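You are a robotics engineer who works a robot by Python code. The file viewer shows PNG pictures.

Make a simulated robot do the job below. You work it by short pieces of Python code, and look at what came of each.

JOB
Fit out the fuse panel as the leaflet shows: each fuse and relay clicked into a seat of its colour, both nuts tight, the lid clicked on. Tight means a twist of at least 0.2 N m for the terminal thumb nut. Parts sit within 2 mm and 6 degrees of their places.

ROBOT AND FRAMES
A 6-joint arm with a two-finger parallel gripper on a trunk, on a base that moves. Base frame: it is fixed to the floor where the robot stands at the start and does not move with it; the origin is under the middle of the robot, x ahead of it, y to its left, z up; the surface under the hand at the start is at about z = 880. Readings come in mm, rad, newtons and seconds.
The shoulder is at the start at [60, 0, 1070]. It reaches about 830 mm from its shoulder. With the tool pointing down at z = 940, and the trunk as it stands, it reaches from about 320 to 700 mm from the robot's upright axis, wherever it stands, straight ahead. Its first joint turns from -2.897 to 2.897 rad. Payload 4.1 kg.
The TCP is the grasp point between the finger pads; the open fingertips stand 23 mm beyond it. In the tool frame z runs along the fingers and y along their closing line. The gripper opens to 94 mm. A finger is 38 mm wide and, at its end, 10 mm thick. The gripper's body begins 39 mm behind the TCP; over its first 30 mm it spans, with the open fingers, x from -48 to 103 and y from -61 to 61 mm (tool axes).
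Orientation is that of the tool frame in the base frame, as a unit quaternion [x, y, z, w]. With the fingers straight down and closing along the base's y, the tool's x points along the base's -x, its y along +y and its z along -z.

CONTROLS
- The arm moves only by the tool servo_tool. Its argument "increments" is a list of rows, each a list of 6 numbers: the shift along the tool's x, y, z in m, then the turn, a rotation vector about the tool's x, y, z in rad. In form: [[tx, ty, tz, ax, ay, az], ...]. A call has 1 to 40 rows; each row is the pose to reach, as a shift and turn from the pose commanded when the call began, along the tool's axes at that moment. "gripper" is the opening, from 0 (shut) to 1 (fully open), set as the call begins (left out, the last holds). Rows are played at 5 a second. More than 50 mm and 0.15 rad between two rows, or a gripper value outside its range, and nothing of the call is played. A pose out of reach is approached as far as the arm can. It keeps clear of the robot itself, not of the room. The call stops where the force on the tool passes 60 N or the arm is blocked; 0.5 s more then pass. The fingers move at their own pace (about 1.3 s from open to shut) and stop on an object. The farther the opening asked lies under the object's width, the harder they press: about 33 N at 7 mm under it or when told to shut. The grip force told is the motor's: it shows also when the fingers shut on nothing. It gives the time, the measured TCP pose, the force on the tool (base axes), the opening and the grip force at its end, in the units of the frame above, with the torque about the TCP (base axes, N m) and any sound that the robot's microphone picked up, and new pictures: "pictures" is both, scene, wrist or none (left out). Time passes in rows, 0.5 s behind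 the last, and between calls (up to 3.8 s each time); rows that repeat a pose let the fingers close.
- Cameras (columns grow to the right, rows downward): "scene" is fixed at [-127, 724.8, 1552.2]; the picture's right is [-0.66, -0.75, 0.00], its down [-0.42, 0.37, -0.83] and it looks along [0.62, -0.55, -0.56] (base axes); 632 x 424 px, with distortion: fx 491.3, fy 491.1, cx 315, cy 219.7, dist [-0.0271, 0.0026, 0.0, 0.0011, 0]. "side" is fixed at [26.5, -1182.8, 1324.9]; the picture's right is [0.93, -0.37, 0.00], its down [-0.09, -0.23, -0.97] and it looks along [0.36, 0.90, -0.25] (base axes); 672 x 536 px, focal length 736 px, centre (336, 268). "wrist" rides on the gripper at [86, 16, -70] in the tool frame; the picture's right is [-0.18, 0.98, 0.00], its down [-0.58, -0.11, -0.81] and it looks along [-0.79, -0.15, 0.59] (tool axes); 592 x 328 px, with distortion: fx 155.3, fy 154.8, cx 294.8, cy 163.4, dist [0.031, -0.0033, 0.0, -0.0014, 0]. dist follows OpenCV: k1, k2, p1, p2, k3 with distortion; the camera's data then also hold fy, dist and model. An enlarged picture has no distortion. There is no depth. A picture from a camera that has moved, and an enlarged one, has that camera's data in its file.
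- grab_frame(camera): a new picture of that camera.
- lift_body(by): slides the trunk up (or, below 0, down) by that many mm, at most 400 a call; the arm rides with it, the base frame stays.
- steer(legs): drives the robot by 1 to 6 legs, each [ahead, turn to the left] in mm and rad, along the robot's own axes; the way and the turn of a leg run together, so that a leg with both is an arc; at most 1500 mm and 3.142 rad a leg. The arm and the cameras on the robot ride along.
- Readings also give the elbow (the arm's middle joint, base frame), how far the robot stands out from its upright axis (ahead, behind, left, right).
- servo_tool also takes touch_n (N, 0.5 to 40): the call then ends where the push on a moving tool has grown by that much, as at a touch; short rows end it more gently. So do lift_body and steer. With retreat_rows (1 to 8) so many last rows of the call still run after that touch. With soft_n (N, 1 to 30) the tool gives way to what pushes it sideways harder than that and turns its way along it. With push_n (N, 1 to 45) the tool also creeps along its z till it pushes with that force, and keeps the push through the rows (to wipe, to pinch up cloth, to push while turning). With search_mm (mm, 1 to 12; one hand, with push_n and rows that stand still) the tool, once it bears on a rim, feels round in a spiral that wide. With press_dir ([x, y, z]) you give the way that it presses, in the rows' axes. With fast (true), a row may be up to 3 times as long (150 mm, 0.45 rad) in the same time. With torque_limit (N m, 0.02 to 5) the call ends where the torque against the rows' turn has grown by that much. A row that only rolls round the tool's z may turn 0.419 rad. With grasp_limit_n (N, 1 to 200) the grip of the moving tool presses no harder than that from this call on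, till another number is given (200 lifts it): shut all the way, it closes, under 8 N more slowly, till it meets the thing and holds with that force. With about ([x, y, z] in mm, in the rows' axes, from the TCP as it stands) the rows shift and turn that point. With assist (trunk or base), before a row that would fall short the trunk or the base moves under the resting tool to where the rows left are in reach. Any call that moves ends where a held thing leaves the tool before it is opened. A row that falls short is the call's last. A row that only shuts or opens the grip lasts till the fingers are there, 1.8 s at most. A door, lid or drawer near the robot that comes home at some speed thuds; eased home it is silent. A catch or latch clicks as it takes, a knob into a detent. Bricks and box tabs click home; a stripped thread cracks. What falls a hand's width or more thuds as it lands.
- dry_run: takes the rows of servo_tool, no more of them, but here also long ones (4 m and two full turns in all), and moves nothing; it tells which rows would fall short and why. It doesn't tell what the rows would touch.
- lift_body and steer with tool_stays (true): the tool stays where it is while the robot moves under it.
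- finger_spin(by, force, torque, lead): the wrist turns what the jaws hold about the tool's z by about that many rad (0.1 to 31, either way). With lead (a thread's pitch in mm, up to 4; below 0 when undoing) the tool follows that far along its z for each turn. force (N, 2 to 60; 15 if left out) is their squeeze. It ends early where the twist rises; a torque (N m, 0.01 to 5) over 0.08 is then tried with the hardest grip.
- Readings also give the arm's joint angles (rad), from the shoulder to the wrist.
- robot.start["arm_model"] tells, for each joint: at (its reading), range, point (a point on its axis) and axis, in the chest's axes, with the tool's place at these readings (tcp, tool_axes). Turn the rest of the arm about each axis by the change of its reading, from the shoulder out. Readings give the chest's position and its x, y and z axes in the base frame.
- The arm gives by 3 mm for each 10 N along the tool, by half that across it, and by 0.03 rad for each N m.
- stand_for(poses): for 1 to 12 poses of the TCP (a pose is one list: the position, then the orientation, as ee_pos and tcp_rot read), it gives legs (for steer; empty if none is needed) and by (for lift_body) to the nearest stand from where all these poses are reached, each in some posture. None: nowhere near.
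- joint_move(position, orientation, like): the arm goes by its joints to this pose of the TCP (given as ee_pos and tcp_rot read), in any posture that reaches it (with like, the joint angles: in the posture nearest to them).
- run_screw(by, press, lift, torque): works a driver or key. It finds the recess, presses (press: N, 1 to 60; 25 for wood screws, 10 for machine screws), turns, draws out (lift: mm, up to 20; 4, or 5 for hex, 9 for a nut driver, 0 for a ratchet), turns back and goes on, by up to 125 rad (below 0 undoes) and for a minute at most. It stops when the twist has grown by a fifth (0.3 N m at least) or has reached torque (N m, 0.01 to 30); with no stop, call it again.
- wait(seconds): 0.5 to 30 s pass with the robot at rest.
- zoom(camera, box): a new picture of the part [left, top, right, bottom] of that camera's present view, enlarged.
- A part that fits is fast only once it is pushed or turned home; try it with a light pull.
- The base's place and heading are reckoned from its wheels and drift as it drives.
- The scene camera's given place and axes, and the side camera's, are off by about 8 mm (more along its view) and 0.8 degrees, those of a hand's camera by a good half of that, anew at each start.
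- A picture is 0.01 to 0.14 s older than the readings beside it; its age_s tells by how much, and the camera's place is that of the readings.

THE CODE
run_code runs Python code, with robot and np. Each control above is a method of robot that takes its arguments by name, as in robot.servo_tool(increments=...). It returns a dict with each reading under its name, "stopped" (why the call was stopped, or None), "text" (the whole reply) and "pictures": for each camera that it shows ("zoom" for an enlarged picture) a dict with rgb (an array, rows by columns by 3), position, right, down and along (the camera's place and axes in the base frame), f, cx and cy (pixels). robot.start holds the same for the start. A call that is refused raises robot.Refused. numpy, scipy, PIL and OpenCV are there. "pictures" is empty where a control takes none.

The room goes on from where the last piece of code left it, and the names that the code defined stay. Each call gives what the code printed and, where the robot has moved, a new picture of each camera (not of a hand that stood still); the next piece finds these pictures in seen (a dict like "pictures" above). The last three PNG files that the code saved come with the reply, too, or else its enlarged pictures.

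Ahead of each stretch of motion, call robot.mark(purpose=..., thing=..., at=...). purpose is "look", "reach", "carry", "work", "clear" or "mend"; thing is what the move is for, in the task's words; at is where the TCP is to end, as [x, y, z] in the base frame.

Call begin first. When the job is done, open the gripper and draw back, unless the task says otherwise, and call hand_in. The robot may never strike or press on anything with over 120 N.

Request:
begin()

```text
The code runs in /workdir/runs/start0.
time_s: 0.0
ee_pos: [429.2, 3.0, 1204.6]
tcp_rot: [0.0, 1.0, 0.0, 0.0]
wrist_force: [0.0, -0.2, 0.4]
torque: [-0.02, -0.01, 0.01]
grip_width: 94.3
gripper_force: 0.0
joint angles: [-0.007, -0.017, 0.0, 1.698, 0.0, 1.459, 0.007]
elbow: [92.5, -0.8, 1383.4]
trunk travel left (down, up): [-500.0, 90.0]
robot x, y, heading: [1.4, 5.2, -0.0]
stands out: [478.0, 255.0, 276.0, 268.0]
chest position: [-0.2, -0.2, 1070.4]
chest axes: [[1.0, 0.0, 0.0], [0.0, 1.0, -0.0001], [0.0, 0.0001, 1.0]]
at 0 s; pictures: scene, wrist, side
```

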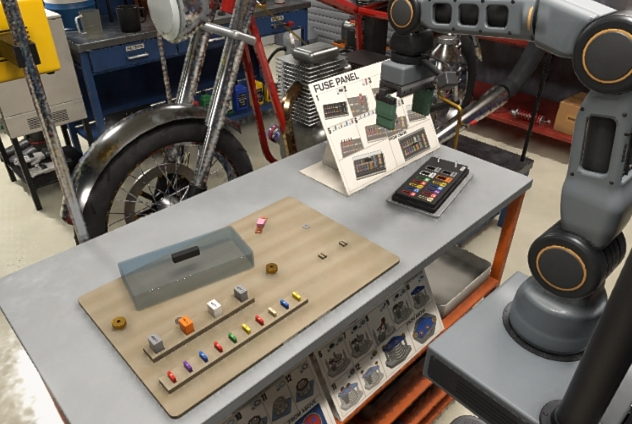

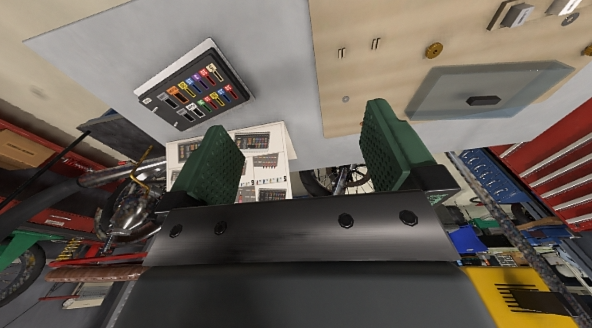

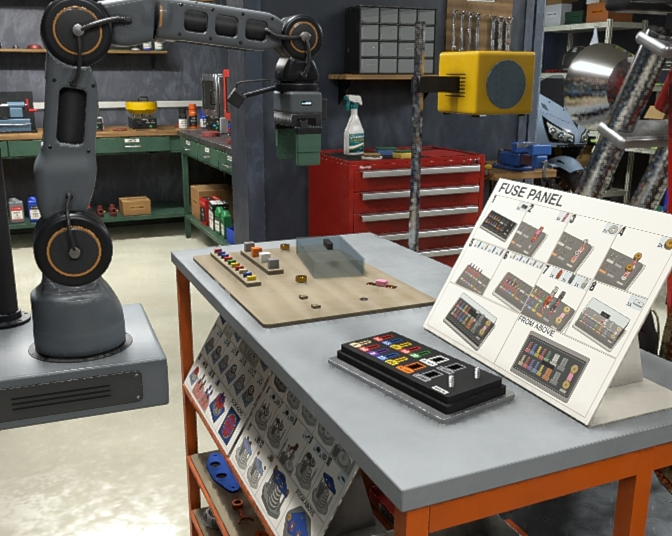

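```python
from PIL import Image
print(robot.start.keys())
print(robot.start['arm_model'])
def z(cam, box, name):
    r = robot.zoom(camera=cam, box=box)
    p = r['pictures']['zoom']
    Image.fromarray(p['rgb']).save(name+'.png')
    print(name, p['rgb'].shape, {k:v for k,v in p.items() if k!='rgb'})
    return p
a=z('side',[420,170,672,430],'leaf_side')
b=z('scene',[295,55,445,200],'leaf_scene')
c=z('side',[320,320,520,430],'panel_side')
```

```text
dict_keys(['stopped', 'text', 'time_s', 'ee_pos', 'tcp_rot', 'wrist_force', 'torque', 'grip_width', 'gripper_force', 'joint angles', 'elbow', 'trunk travel left (down, up)', 'robot x, y, heading', 'stands out', 'chest position', 'chest axes', 'pictures', 'arm_model'])
{'at': [-0.00681, -0.01658, 0.0, 1.69855, 0.0, 1.45962, 0.00681], 'range': [[-2.86234, 2.86234], [-1.46608, 2.05949], [0.0, 0.0], [0.03491, 2.56563], [-2.86234, 2.86234], [-2.00713, 2.00713], [-3.00197, 3.00197]], 'point': [[60.0, -0.1, -160.8], [60.0, -0.1, 0.1], [58.5, -0.1, 93.7], [91.1, 0.1, 312.8], [202.2, 0.9, 336.8], [429.8, 2.4, 311.4], [429.8, 2.4, 241.4]], 'axis': [[0.0, 0.0001, -1.0], [-0.0068, 1.0, 0.0001], [0.0, 0.0, 0.0], [-0.0068, 1.0, 0.0001], [0.9938, 0.0067, -0.1109], [-0.0068, 1.0, 0.0], [0.0, 0.0, -1.0]], 'slides': [False, False, False, False, False, False, False], 'tcp': [429.8, 2.4, 134.4], 'tool_axes': [[-1.0, 0.0, 0.0], [0.0, 1.0, 0.0], [0.0, 0.0, -1.0]]}
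leaf_side (536, 672, 3) {'position': array([   26.5, -1182.8,  1324.9]), 'right': array([ 0.9278, -0.3731,  0.    ]), 'down': array([-0.0938, -0.2333, -0.9679]), 'along': array([ 0.3612,  0.898 , -0.2514]), 'f': 1518.0, 'cx': -20.7, 'cy': 202.0, 'age_s': 0.118}
leaf_scene (421, 632, 3) {'position': array([-127. ,  724.8, 1552.2]), 'right': array([-0.6622, -0.7493,  0.    ]), 'down': array([-0.4163,  0.3679, -0.8315]), 'along': array([ 0.623 , -0.5506, -0.5556]), 'f': 1419.5, 'cx': 156.5, 'cy': 478.1, 'age_s': 0.063}
panel_side (536, 672, 3) {'position': array([   26.5, -1182.8,  1324.9]), 'right': array([ 0.9278, -0.3731,  0.    ]), 'down': array([-0.0938, -0.2333, -0.9679]), 'along': array([ 0.3612,  0.898 , -0.2514]), 'f': 2474.0, 'cx': 53.8, 'cy': -91.5, 'age_s': 0.118}
at 0 s; pictures: leaf_side.png, leaf_scene.png, panel_side.png
```

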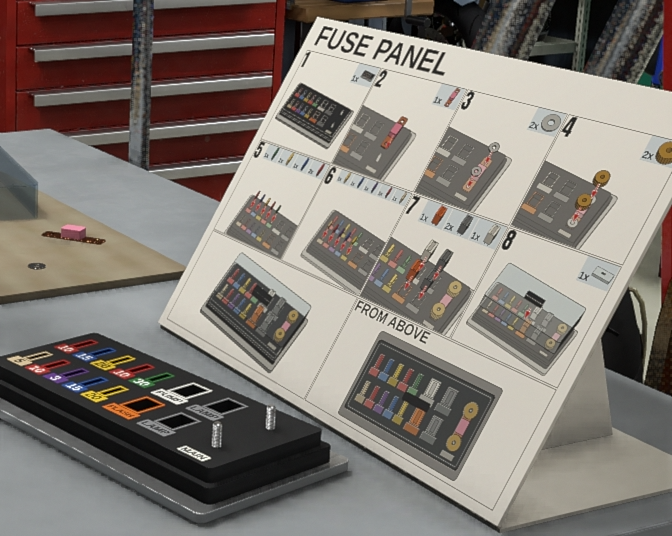

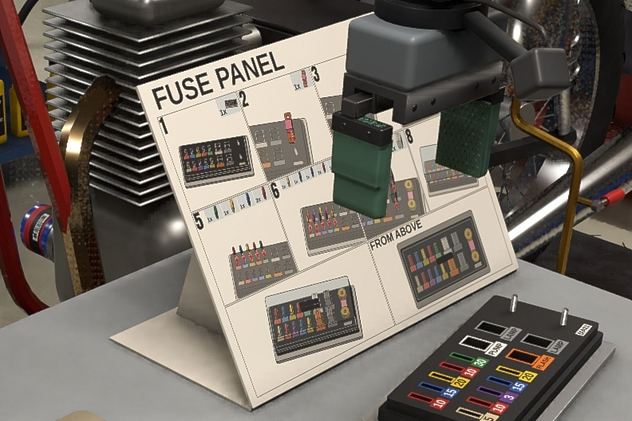

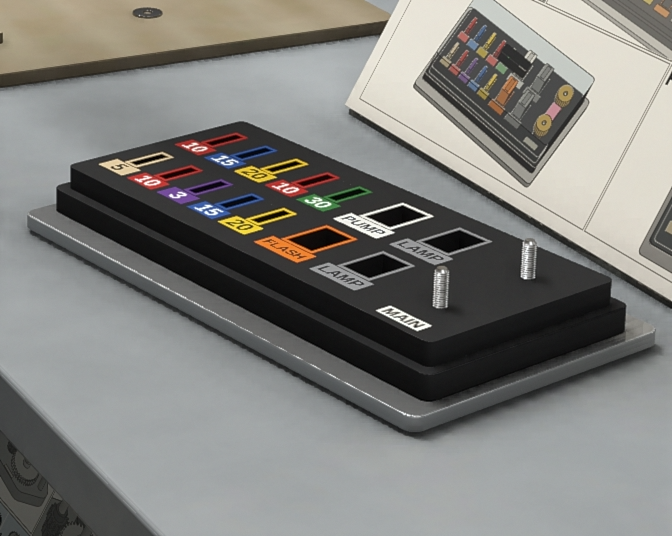

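```python
a=z('side',[475,190,587,280],'l1')
a=z('side',[560,195,672,300],'l2')
a=z('side',[455,235,587,335],'l3')
```

```text
l1 (536, 672, 3) {'position': array([   26.5, -1182.8,  1324.9]), 'right': array([ 0.9278, -0.3731,  0.    ]), 'down': array([-0.0938, -0.2333, -0.9679]), 'along': array([ 0.3612,  0.898 , -0.2514]), 'f': 4385.2, 'cx': -825.3, 'cy': 464.5, 'age_s': 0.118}
l2 (536, 672, 3) {'position': array([   26.5, -1182.8,  1324.9]), 'right': array([ 0.9278, -0.3731,  0.    ]), 'down': array([-0.0938, -0.2333, -0.9679]), 'along': array([ 0.3612,  0.898 , -0.2514]), 'f': 3758.8, 'cx': -1043.2, 'cy': 372.6, 'age_s': 0.118}
l3 (536, 672, 3) {'position': array([   26.5, -1182.8,  1324.9]), 'right': array([ 0.9278, -0.3731,  0.    ]), 'down': array([-0.0938, -0.2333, -0.9679]), 'along': array([ 0.3612,  0.898 , -0.2514]), 'f': 3748.6, 'cx': -605.8, 'cy': 181.5, 'age_s': 0.118}
at 0 s; pictures: l1.png, l2.png, l3.png
```

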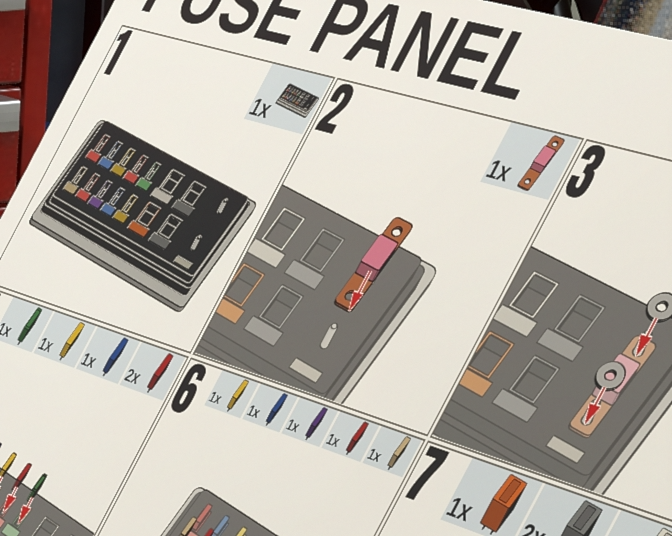

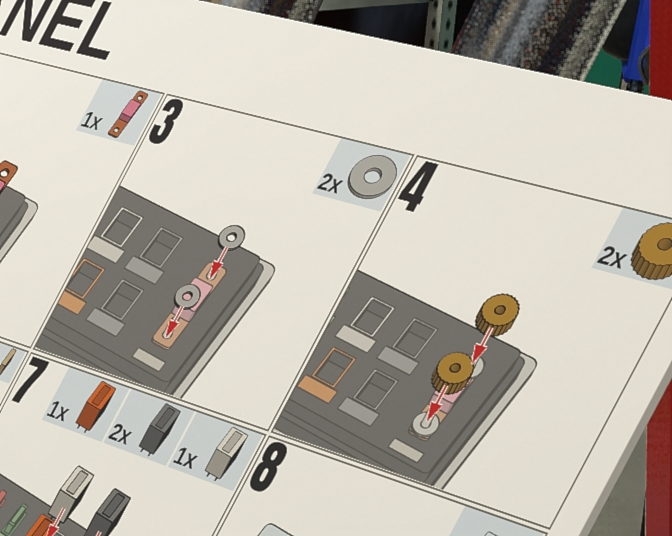

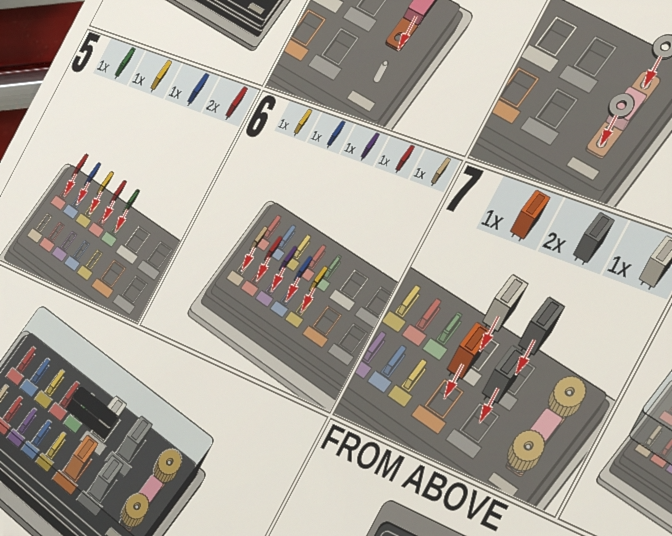

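```python
a=z('side',[535,265,660,360],'l4')
a=z('side',[495,315,607,410],'l5')
a=z('side',[430,280,530,360],'l6')
```

```text
l4 (536, 672, 3) {'position': array([   26.5, -1182.8,  1324.9]), 'right': array([ 0.9278, -0.3731,  0.    ]), 'down': array([-0.0938, -0.2333, -0.9679]), 'along': array([ 0.3612,  0.898 , -0.2514]), 'f': 3958.5, 'cx': -1069.8, 'cy': 28.8, 'age_s': 0.118}
l5 (536, 672, 3) {'position': array([   26.5, -1182.8,  1324.9]), 'right': array([ 0.9278, -0.3731,  0.    ]), 'down': array([-0.0938, -0.2333, -0.9679]), 'along': array([ 0.3612,  0.898 , -0.2514]), 'f': 4154.4, 'cx': -877.1, 'cy': -265.2, 'age_s': 0.118}
l6 (536, 672, 3) {'position': array([   26.5, -1182.8,  1324.9]), 'right': array([ 0.9278, -0.3731,  0.    ]), 'down': array([-0.0938, -0.2333, -0.9679]), 'along': array([ 0.3612,  0.898 , -0.2514]), 'f': 4933.4, 'cx': -628.8, 'cy': -80.4, 'age_s': 0.118}
at 0 s; pictures: l4.png, l5.png, l6.png
```

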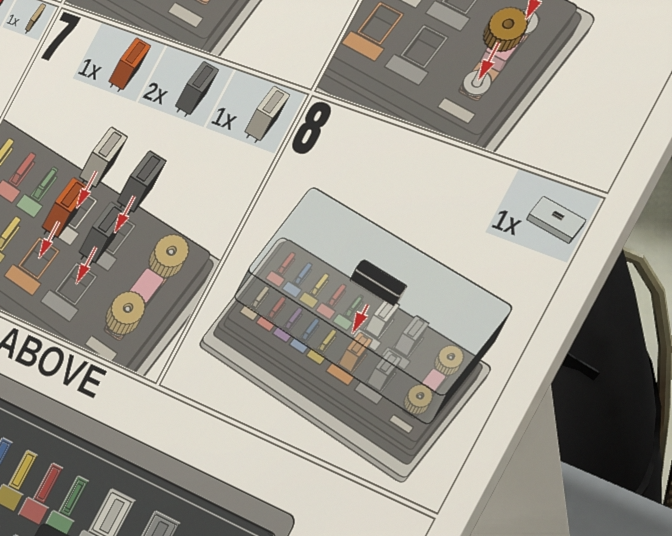

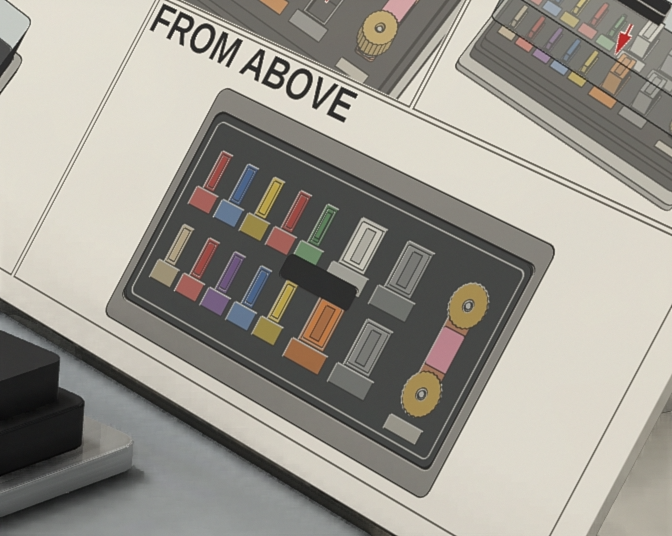

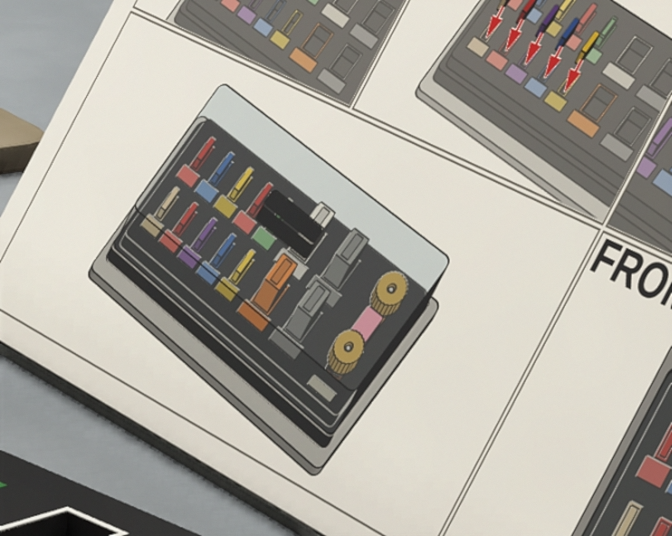

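```python
a=z('scene',[135,270,320,395],'p1')
a=z('scene',[240,200,360,285],'p2')
a=z('scene',[100,215,280,340],'p3')
```

```text
p1 (421, 632, 3) {'position': array([-127. ,  724.8, 1552.2]), 'right': array([-0.6622, -0.7493,  0.    ]), 'down': array([-0.4163,  0.3679, -0.8315]), 'along': array([ 0.623 , -0.5506, -0.5556]), 'f': 1637.7, 'cx': 610.1, 'cy': -167.8, 'age_s': 0.063}
p2 (421, 632, 3) {'position': array([-127. ,  724.8, 1552.2]), 'right': array([-0.6622, -0.7493,  0.    ]), 'down': array([-0.4163,  0.3679, -0.8315]), 'along': array([ 0.623 , -0.5506, -0.5556]), 'f': 2430.4, 'cx': 390.4, 'cy': 97.7, 'age_s': 0.063}
p3 (421, 632, 3) {'position': array([-127. ,  724.8, 1552.2]), 'right': array([-0.6622, -0.7493,  0.    ]), 'down': array([-0.4163,  0.3679, -0.8315]), 'along': array([ 0.623 , -0.5506, -0.5556]), 'f': 1642.1, 'cx': 736.8, 'cy': 15.8, 'age_s': 0.063}
at 0 s; pictures: p1.png, p2.png, p3.png
```

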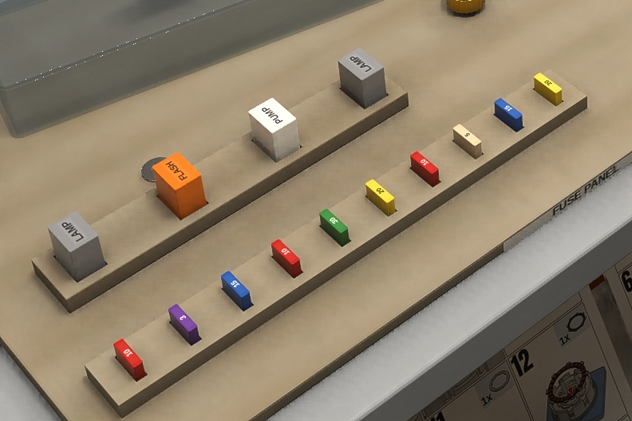

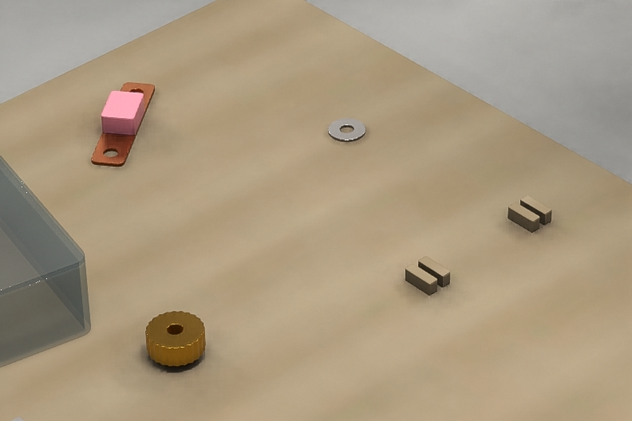

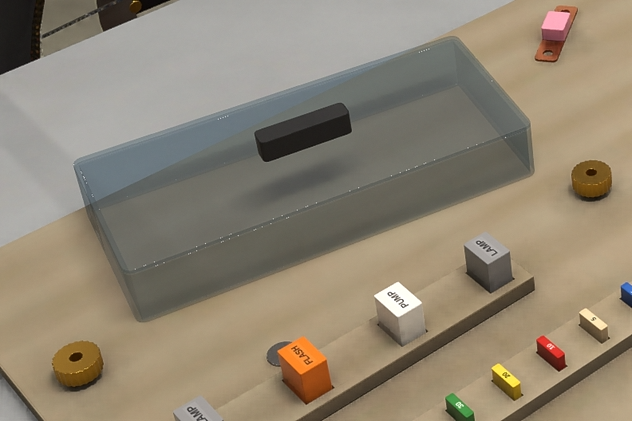

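```python
import cv2, json, pickle
from scipy.spatial.transform import Rotation as Rot
np.set_printoptions(precision=2, suppress=True, linewidth=160)
S0=robot.start
print({k:v for k,v in S0['pictures']['wrist'].items() if k!='rgb'})
Z={}
def z(cam, box, name, save=True):
    r = robot.zoom(camera=cam, box=[float(b) for b in box])
    p = r['pictures']['zoom']
    if save: Image.fromarray(p['rgb']).save(name+'.png')
    p['cam']=cam
    Z[name]=p
    return p
a=z('wrist',[120,30,270,140],'w0_panel')
print({k:v for k,v in a.items() if k!='rgb'}, a['rgb'].shape)
a=z('wrist',[320,0,592,150],'w0_board')
a=z('side',[190,225,410,330],'s_board')
```

```text
{'position': array([ 342.6,   19.5, 1275. ]), 'right': array([ 0.18,  0.98, -0.  ]), 'down': array([ 0.58, -0.11,  0.81]), 'along': array([ 0.79, -0.15, -0.59]), 'f': 155.3, 'cx': 294.8, 'cy': 163.4, 'fy': 154.8, 'dist': array([ 0.03, -0.  ,  0.  , -0.  ,  0.  ]), 'model': 'radial', 'age_s': 0.027}
{'position': array([ 342.6,   19.5, 1275. ]), 'right': array([ 0.18,  0.98, -0.  ]), 'down': array([ 0.58, -0.11,  0.81]), 'along': array([ 0.79, -0.15, -0.59]), 'f': 470.6, 'cx': 587.8, 'cy': 396.7, 'age_s': 0.027, 'cam': 'wrist'} (328, 592, 3)
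at 0 s; pictures: w0_panel.png, w0_board.png, s_board.png
```

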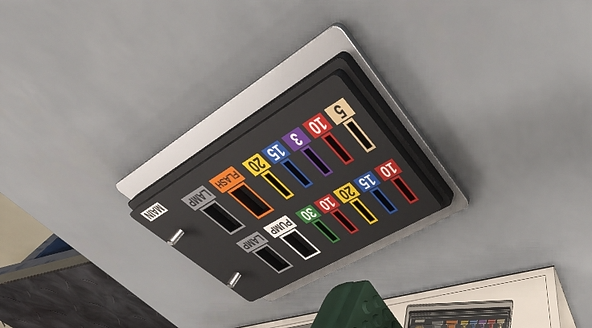

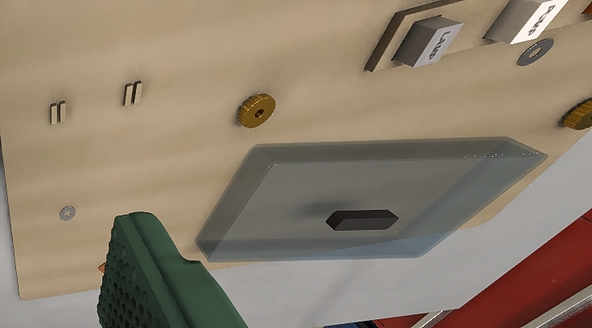

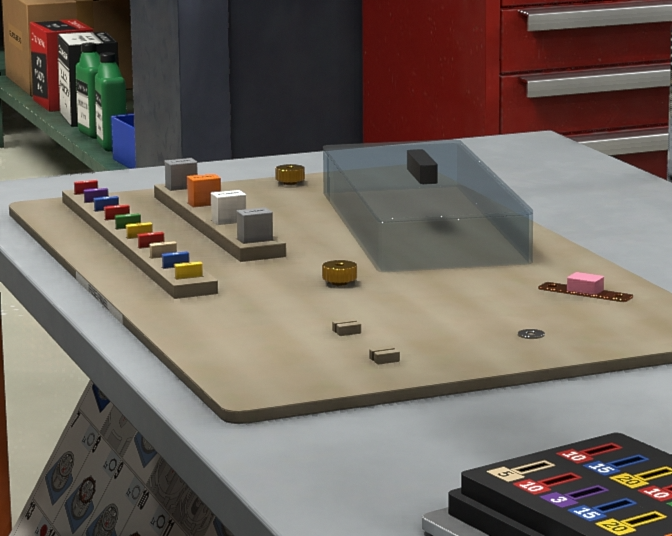

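```python
np.set_printoptions(precision=4, suppress=True, linewidth=160)
print({k:v for k,v in Z['w0_panel'].items() if k!='rgb'})
print({k:v for k,v in S0['pictures']['wrist'].items() if k!='rgb'})
a=z('scene',[380,148,485,218],'sc_panel')
a=z('wrist',[135,35,265,133],'w0_panel2')
a=z('side',[335,325,515,425],'sd_panel')
def up(name,s=2):
    im=Image.fromarray(Z[name]['rgb']); im=im.resize((im.width*s,im.height*s),Image.LANCZOS); im.save(name+'.png')
for n in ['sc_panel','w0_panel2','sd_panel']: up(n)
```

```text
{'position': array([ 342.6,   19.5, 1275. ]), 'right': array([ 0.1837,  0.983 , -0.0009]), 'down': array([ 0.5811, -0.1078,  0.8066]), 'along': array([ 0.7928, -0.1487, -0.591 ]), 'f': 470.6, 'cx': 587.8, 'cy': 396.7, 'age_s': 0.027, 'cam': 'wrist'}
{'position': array([ 342.6,   19.5, 1275. ]), 'right': array([ 0.1837,  0.983 , -0.0009]), 'down': array([ 0.5811, -0.1078,  0.8066]), 'along': array([ 0.7928, -0.1487, -0.591 ]), 'f': 155.3, 'cx': 294.8, 'cy': 163.4, 'fy': 154.8, 'dist': array([ 0.031 , -0.0033,  0.    , -0.0014,  0.    ]), 'model': 'radial', 'age_s': 0.027}
at 0 s; pictures: sc_panel.png, w0_panel2.png, sd_panel.png
```

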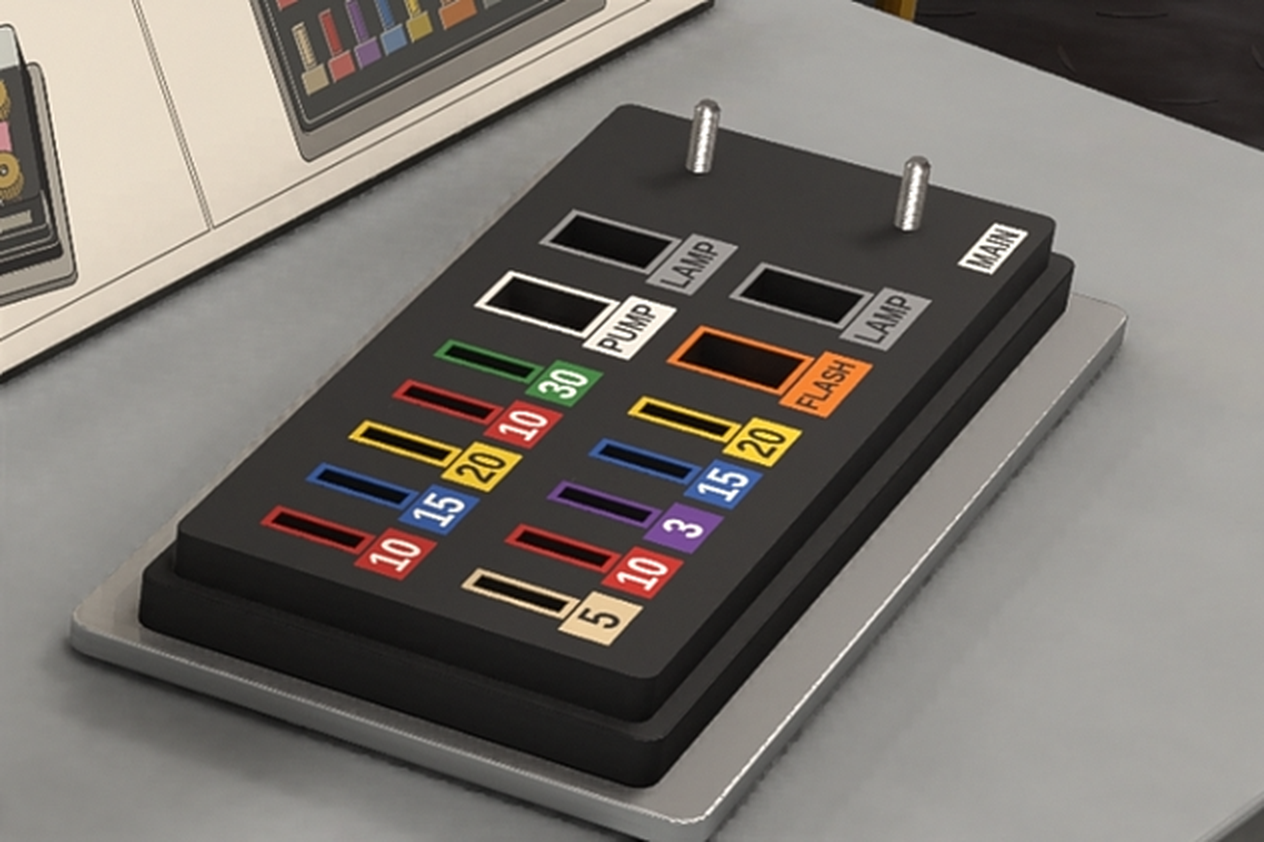

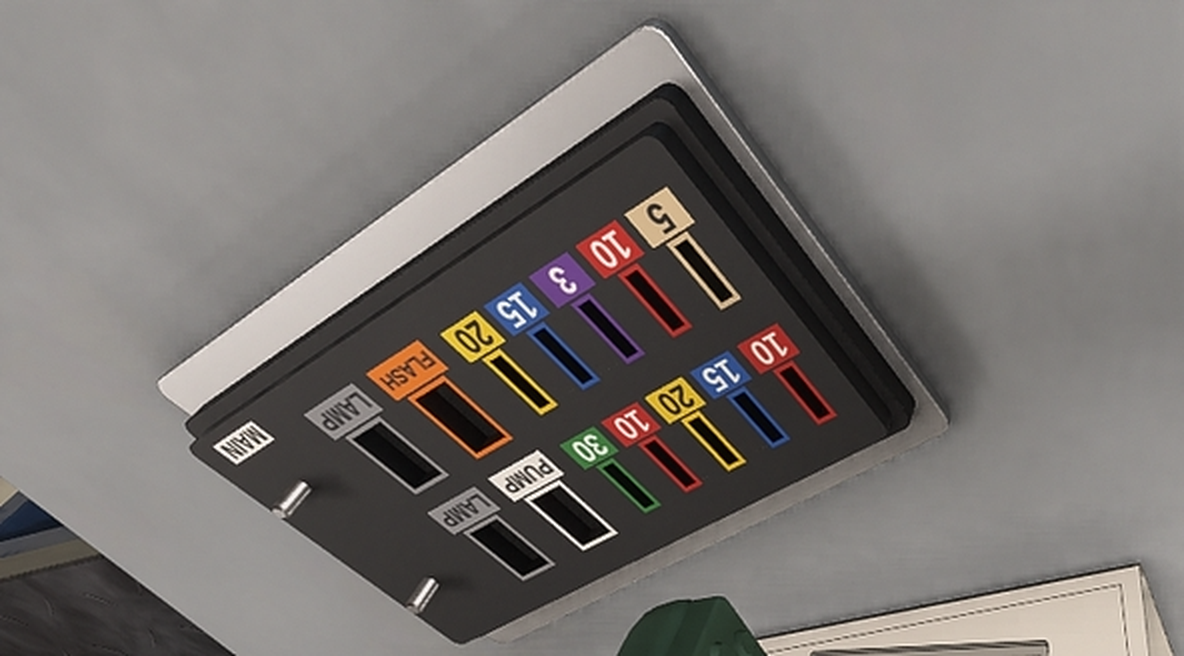

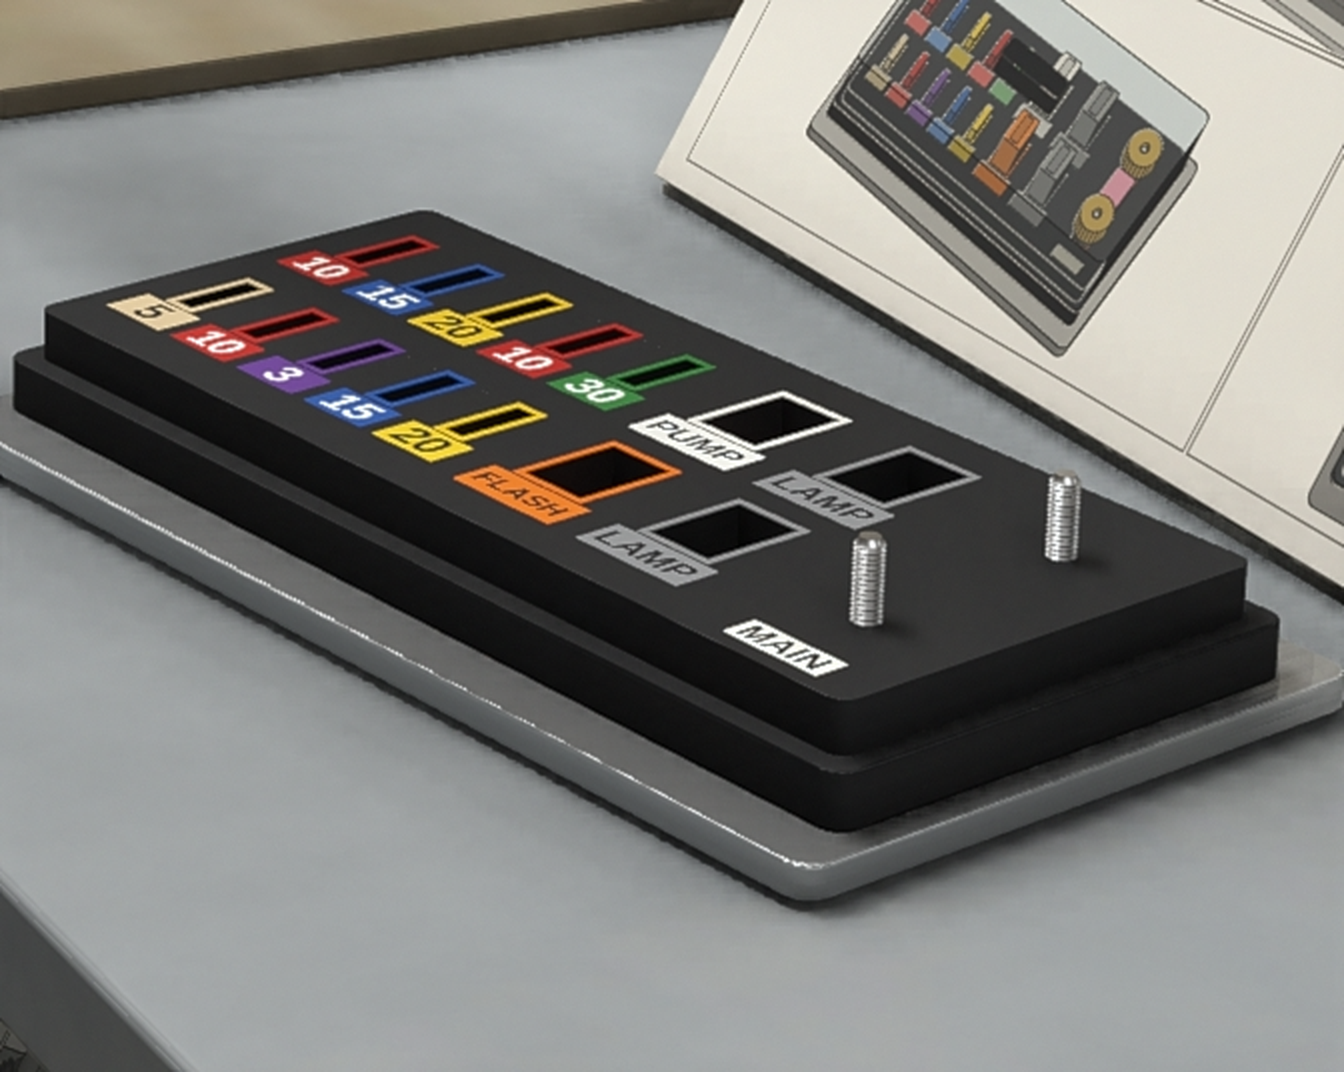

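```python
def camR(p): return np.array([p['right'],p['down'],p['along']]).T   # cols = axes in base
def ray(p,u,v):
    d=camR(p)@np.array([(u-p['cx'])/p['f'],(v-p['cy'])/p['f'],1.0]); return np.array(p['position'],float), d/np.linalg.norm(d)
def tri(rays):
    A=np.zeros((3,3));b=np.zeros(3)
    for o,d in rays:
        M=np.eye(3)-np.outer(d,d);A+=M;b+=M@o
    x=np.linalg.solve(A,b)
    return x,[np.linalg.norm(np.cross(x-o,d)) for o,d in rays]
def onz(p,u,v,zz):
    o,d=ray(p,u,v); return o+d*(zz-o[2])/d[2]
def proj(p,X):
    q=(np.array(X,float)-p['position'])@camR(p); return np.stack([p['cx']+p['f']*q[...,0]/q[...,2],p['cy']+p['f']*q[...,1]/q[...,2]],-1)
names=['F0','F1','F2','F3','F4','RF0','RF1','N0','N1','N2','N3','N4','RN0','RN1','SFb','SFt','SNb','SNt']
obs0={'sc_panel':[(319,530),(364,486),(406,444),(448,402),(488,362),(551,305),(614,240),(521,594),(563,549),(604,504),(645,462),(684,419),(743,361),(803,295),(699,168),(708,102),(906,225),(918,158)],
'w0_panel2':[(804,393),(757,417),(713,441),(670,464),(629,486),(570,516),(508,547),(705,270),(655,300),(608,328),(563,356),(519,382),(459,417),(395,456),(433,584),(410,609),(305,487),(277,513)],
'sd_panel':[(390,249),(455,280),(522,309),(592,340),(665,372),(773,419),(900,476),(221,294),(286,324),(354,356),(423,388),(495,421),(602,471),(729,530),(1061,555),(1065,472),(866,620),(870,534)]}
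P0={}
for i,n in enumerate(names):
    x,e=tri([ray(Z[k],o[i][0]/2,o[i][1]/2) for k,o in obs0.items()])
    P0[n]=x; print(n,x.round(1),np.round(e,1))
a=z('scene',[245,205,350,280],'sc_b1');up('sc_b1')
a=z('side',[270,250,400,320],'sd_b1');up('sd_b1')
a=z('wrist',[325,25,455,120],'w0_b1');up('w0_b1')
```

```text
F0 [ 524.1 -165.   915.6] [2.9 4.2 1.6]
F1 [ 529.5 -186.6  915.5] [3.1 4.1 1.1]
F2 [ 535.  -207.8  915.5] [3.2 3.8 0.9]
F3 [ 540.6 -229.3  915.6] [3.3 3.7 0.6]
F4 [ 546.4 -250.7  915.4] [3.4 3.6 0.4]
RF0 [ 553.8 -282.2  915.7] [3.1 3.2 0.3]
RF1 [ 562.6 -317.3  915.9] [3.7 3.4 0.6]
N0 [ 478.8 -175.9  915.7] [3.2 4.5 1.6]
N1 [ 484.4 -197.5  915.7] [3.3 4.4 1.3]
N2 [ 490.  -219.1  915.6] [3.6 4.4 1.2]
N3 [ 495.6 -240.7  915.6] [3.5 4.1 0.9]
N4 [ 501.2 -262.3  915.7] [3.7 4.2 0.7]
RN0 [ 508.8 -293.6  915.7] [3.5 3.9 0.7]
RN1 [ 517.9 -328.8  916. ] [3.9 3.7 0.5]
SFb [ 572.  -361.5  916. ] [3.4 2.3 1.5]
SFt [ 571.5 -362.1  933.1] [4.3 3.3 1.6]
SNb [ 522.2 -374.   916. ] [3.9 2.9 1.4]
SNt [ 521.8 -374.6  933.3] [4.4 3.5 1.4]
at 0 s; pictures: sc_b1.png, sd_b1.png, w0_b1.png
```

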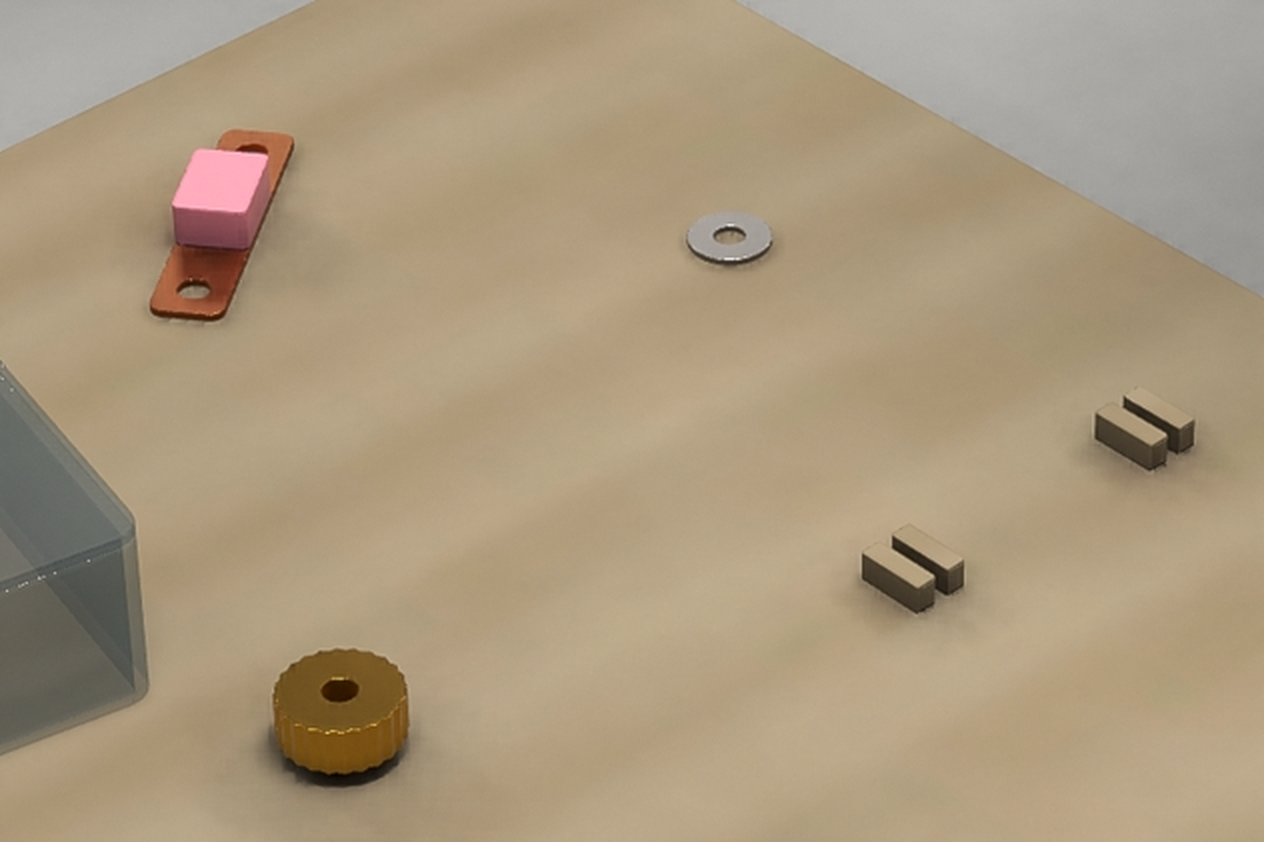

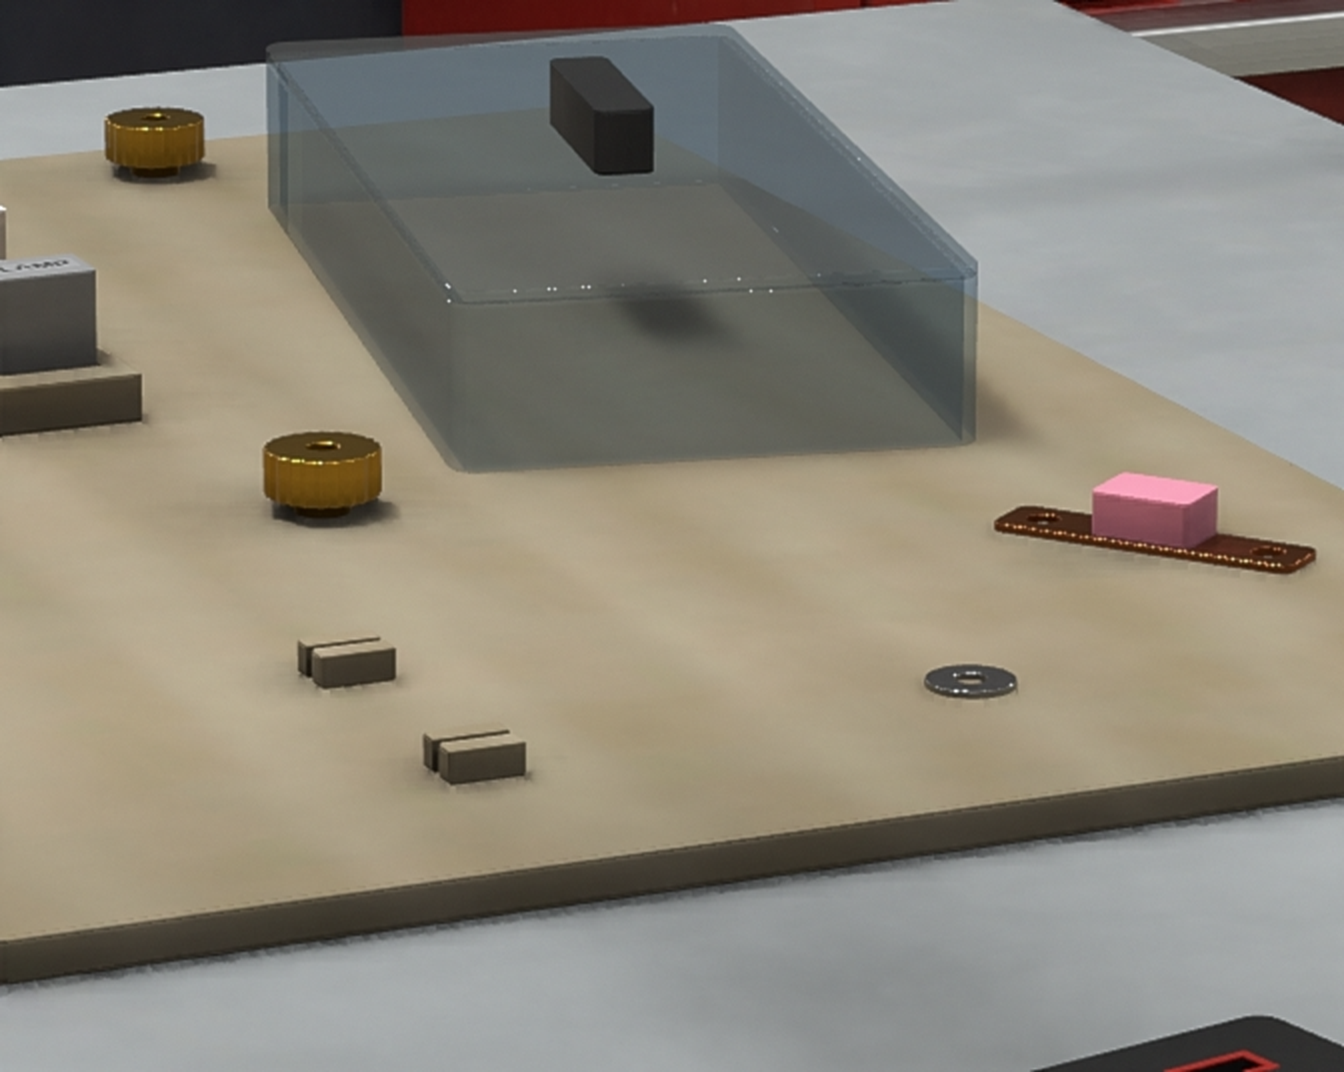

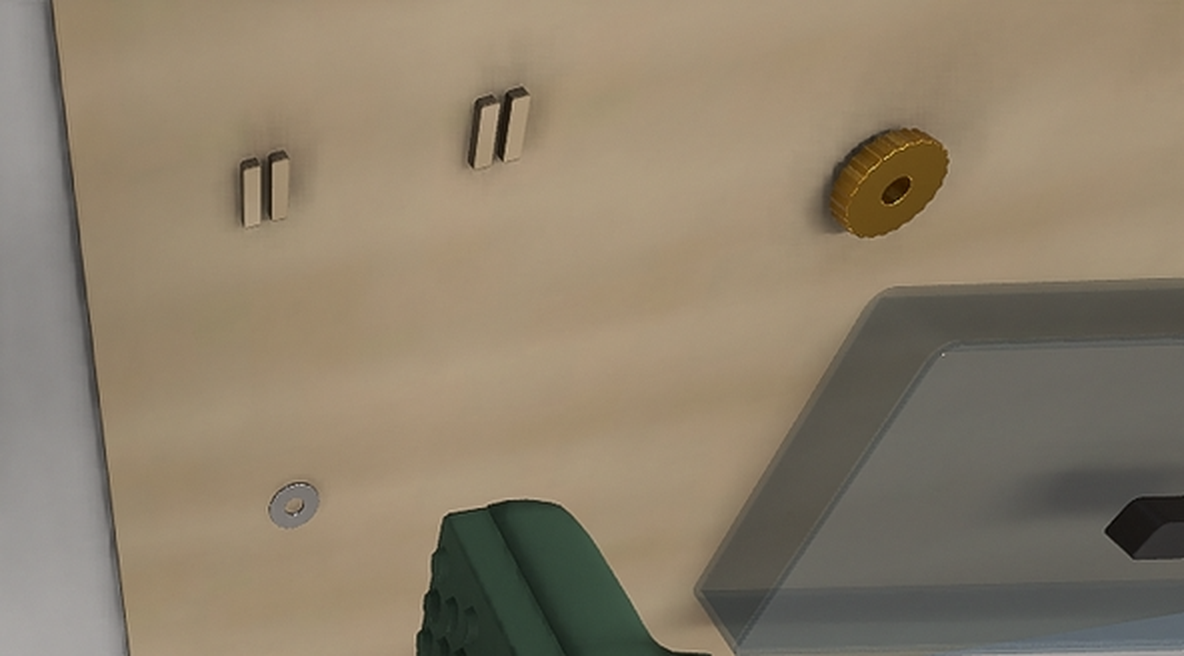

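```python
a=z('scene',[105,280,255,380],'sc_b2');up('sc_b2')
a=z('side',[200,232,300,300],'sd_b2');up('sd_b2')
a=z('wrist',[470,0,592,70],'w0_b2');up('w0_b2')
```

```text
at 0 s; pictures: sc_b2.png, sd_b2.png, w0_b2.png
```

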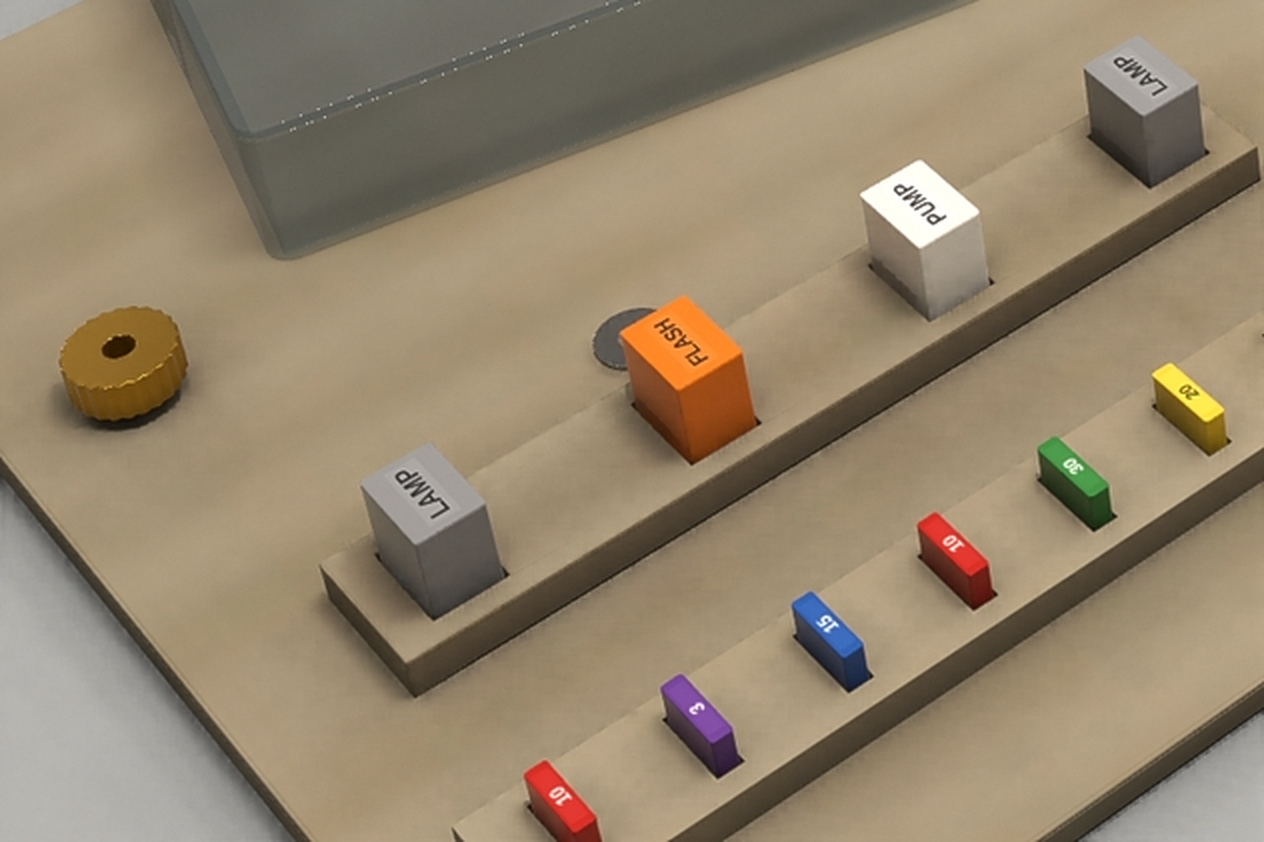

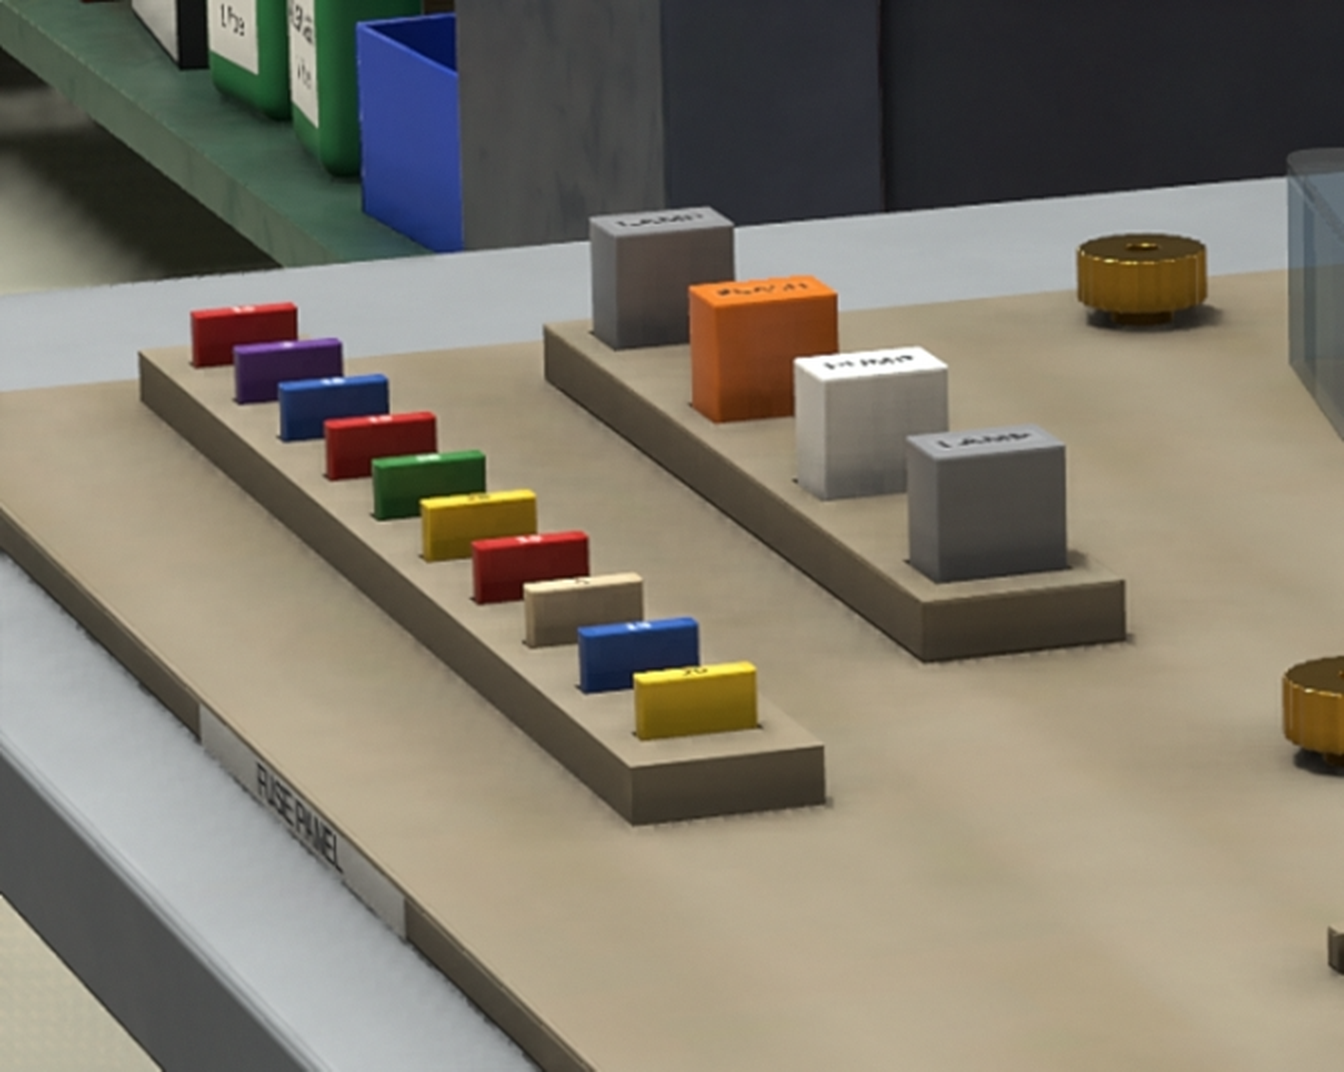

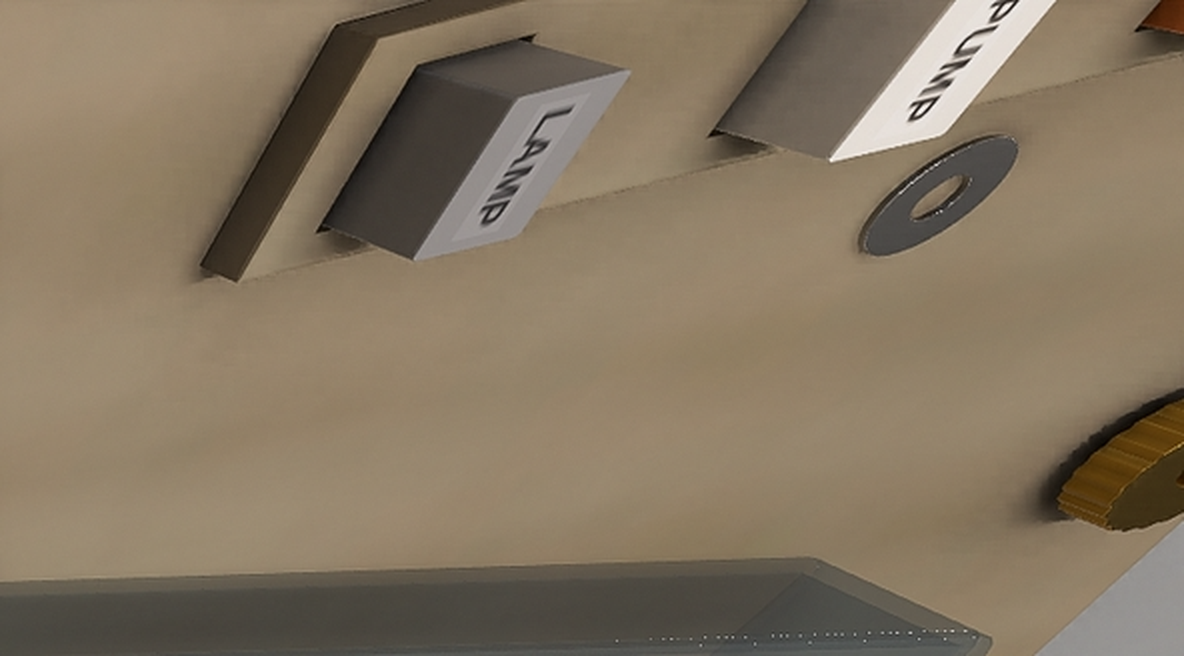

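```python
a=z('scene',[155,280,320,392],'sc_b3');up('sc_b3')
a=z('side',[235,70,347,175],'sd_grip');up('sd_grip')
a=z('scene',[355,50,460,135],'sc_grip');up('sc_grip')
```

```text
at 0 s; pictures: sc_b3.png, sd_grip.png, sc_grip.png
```

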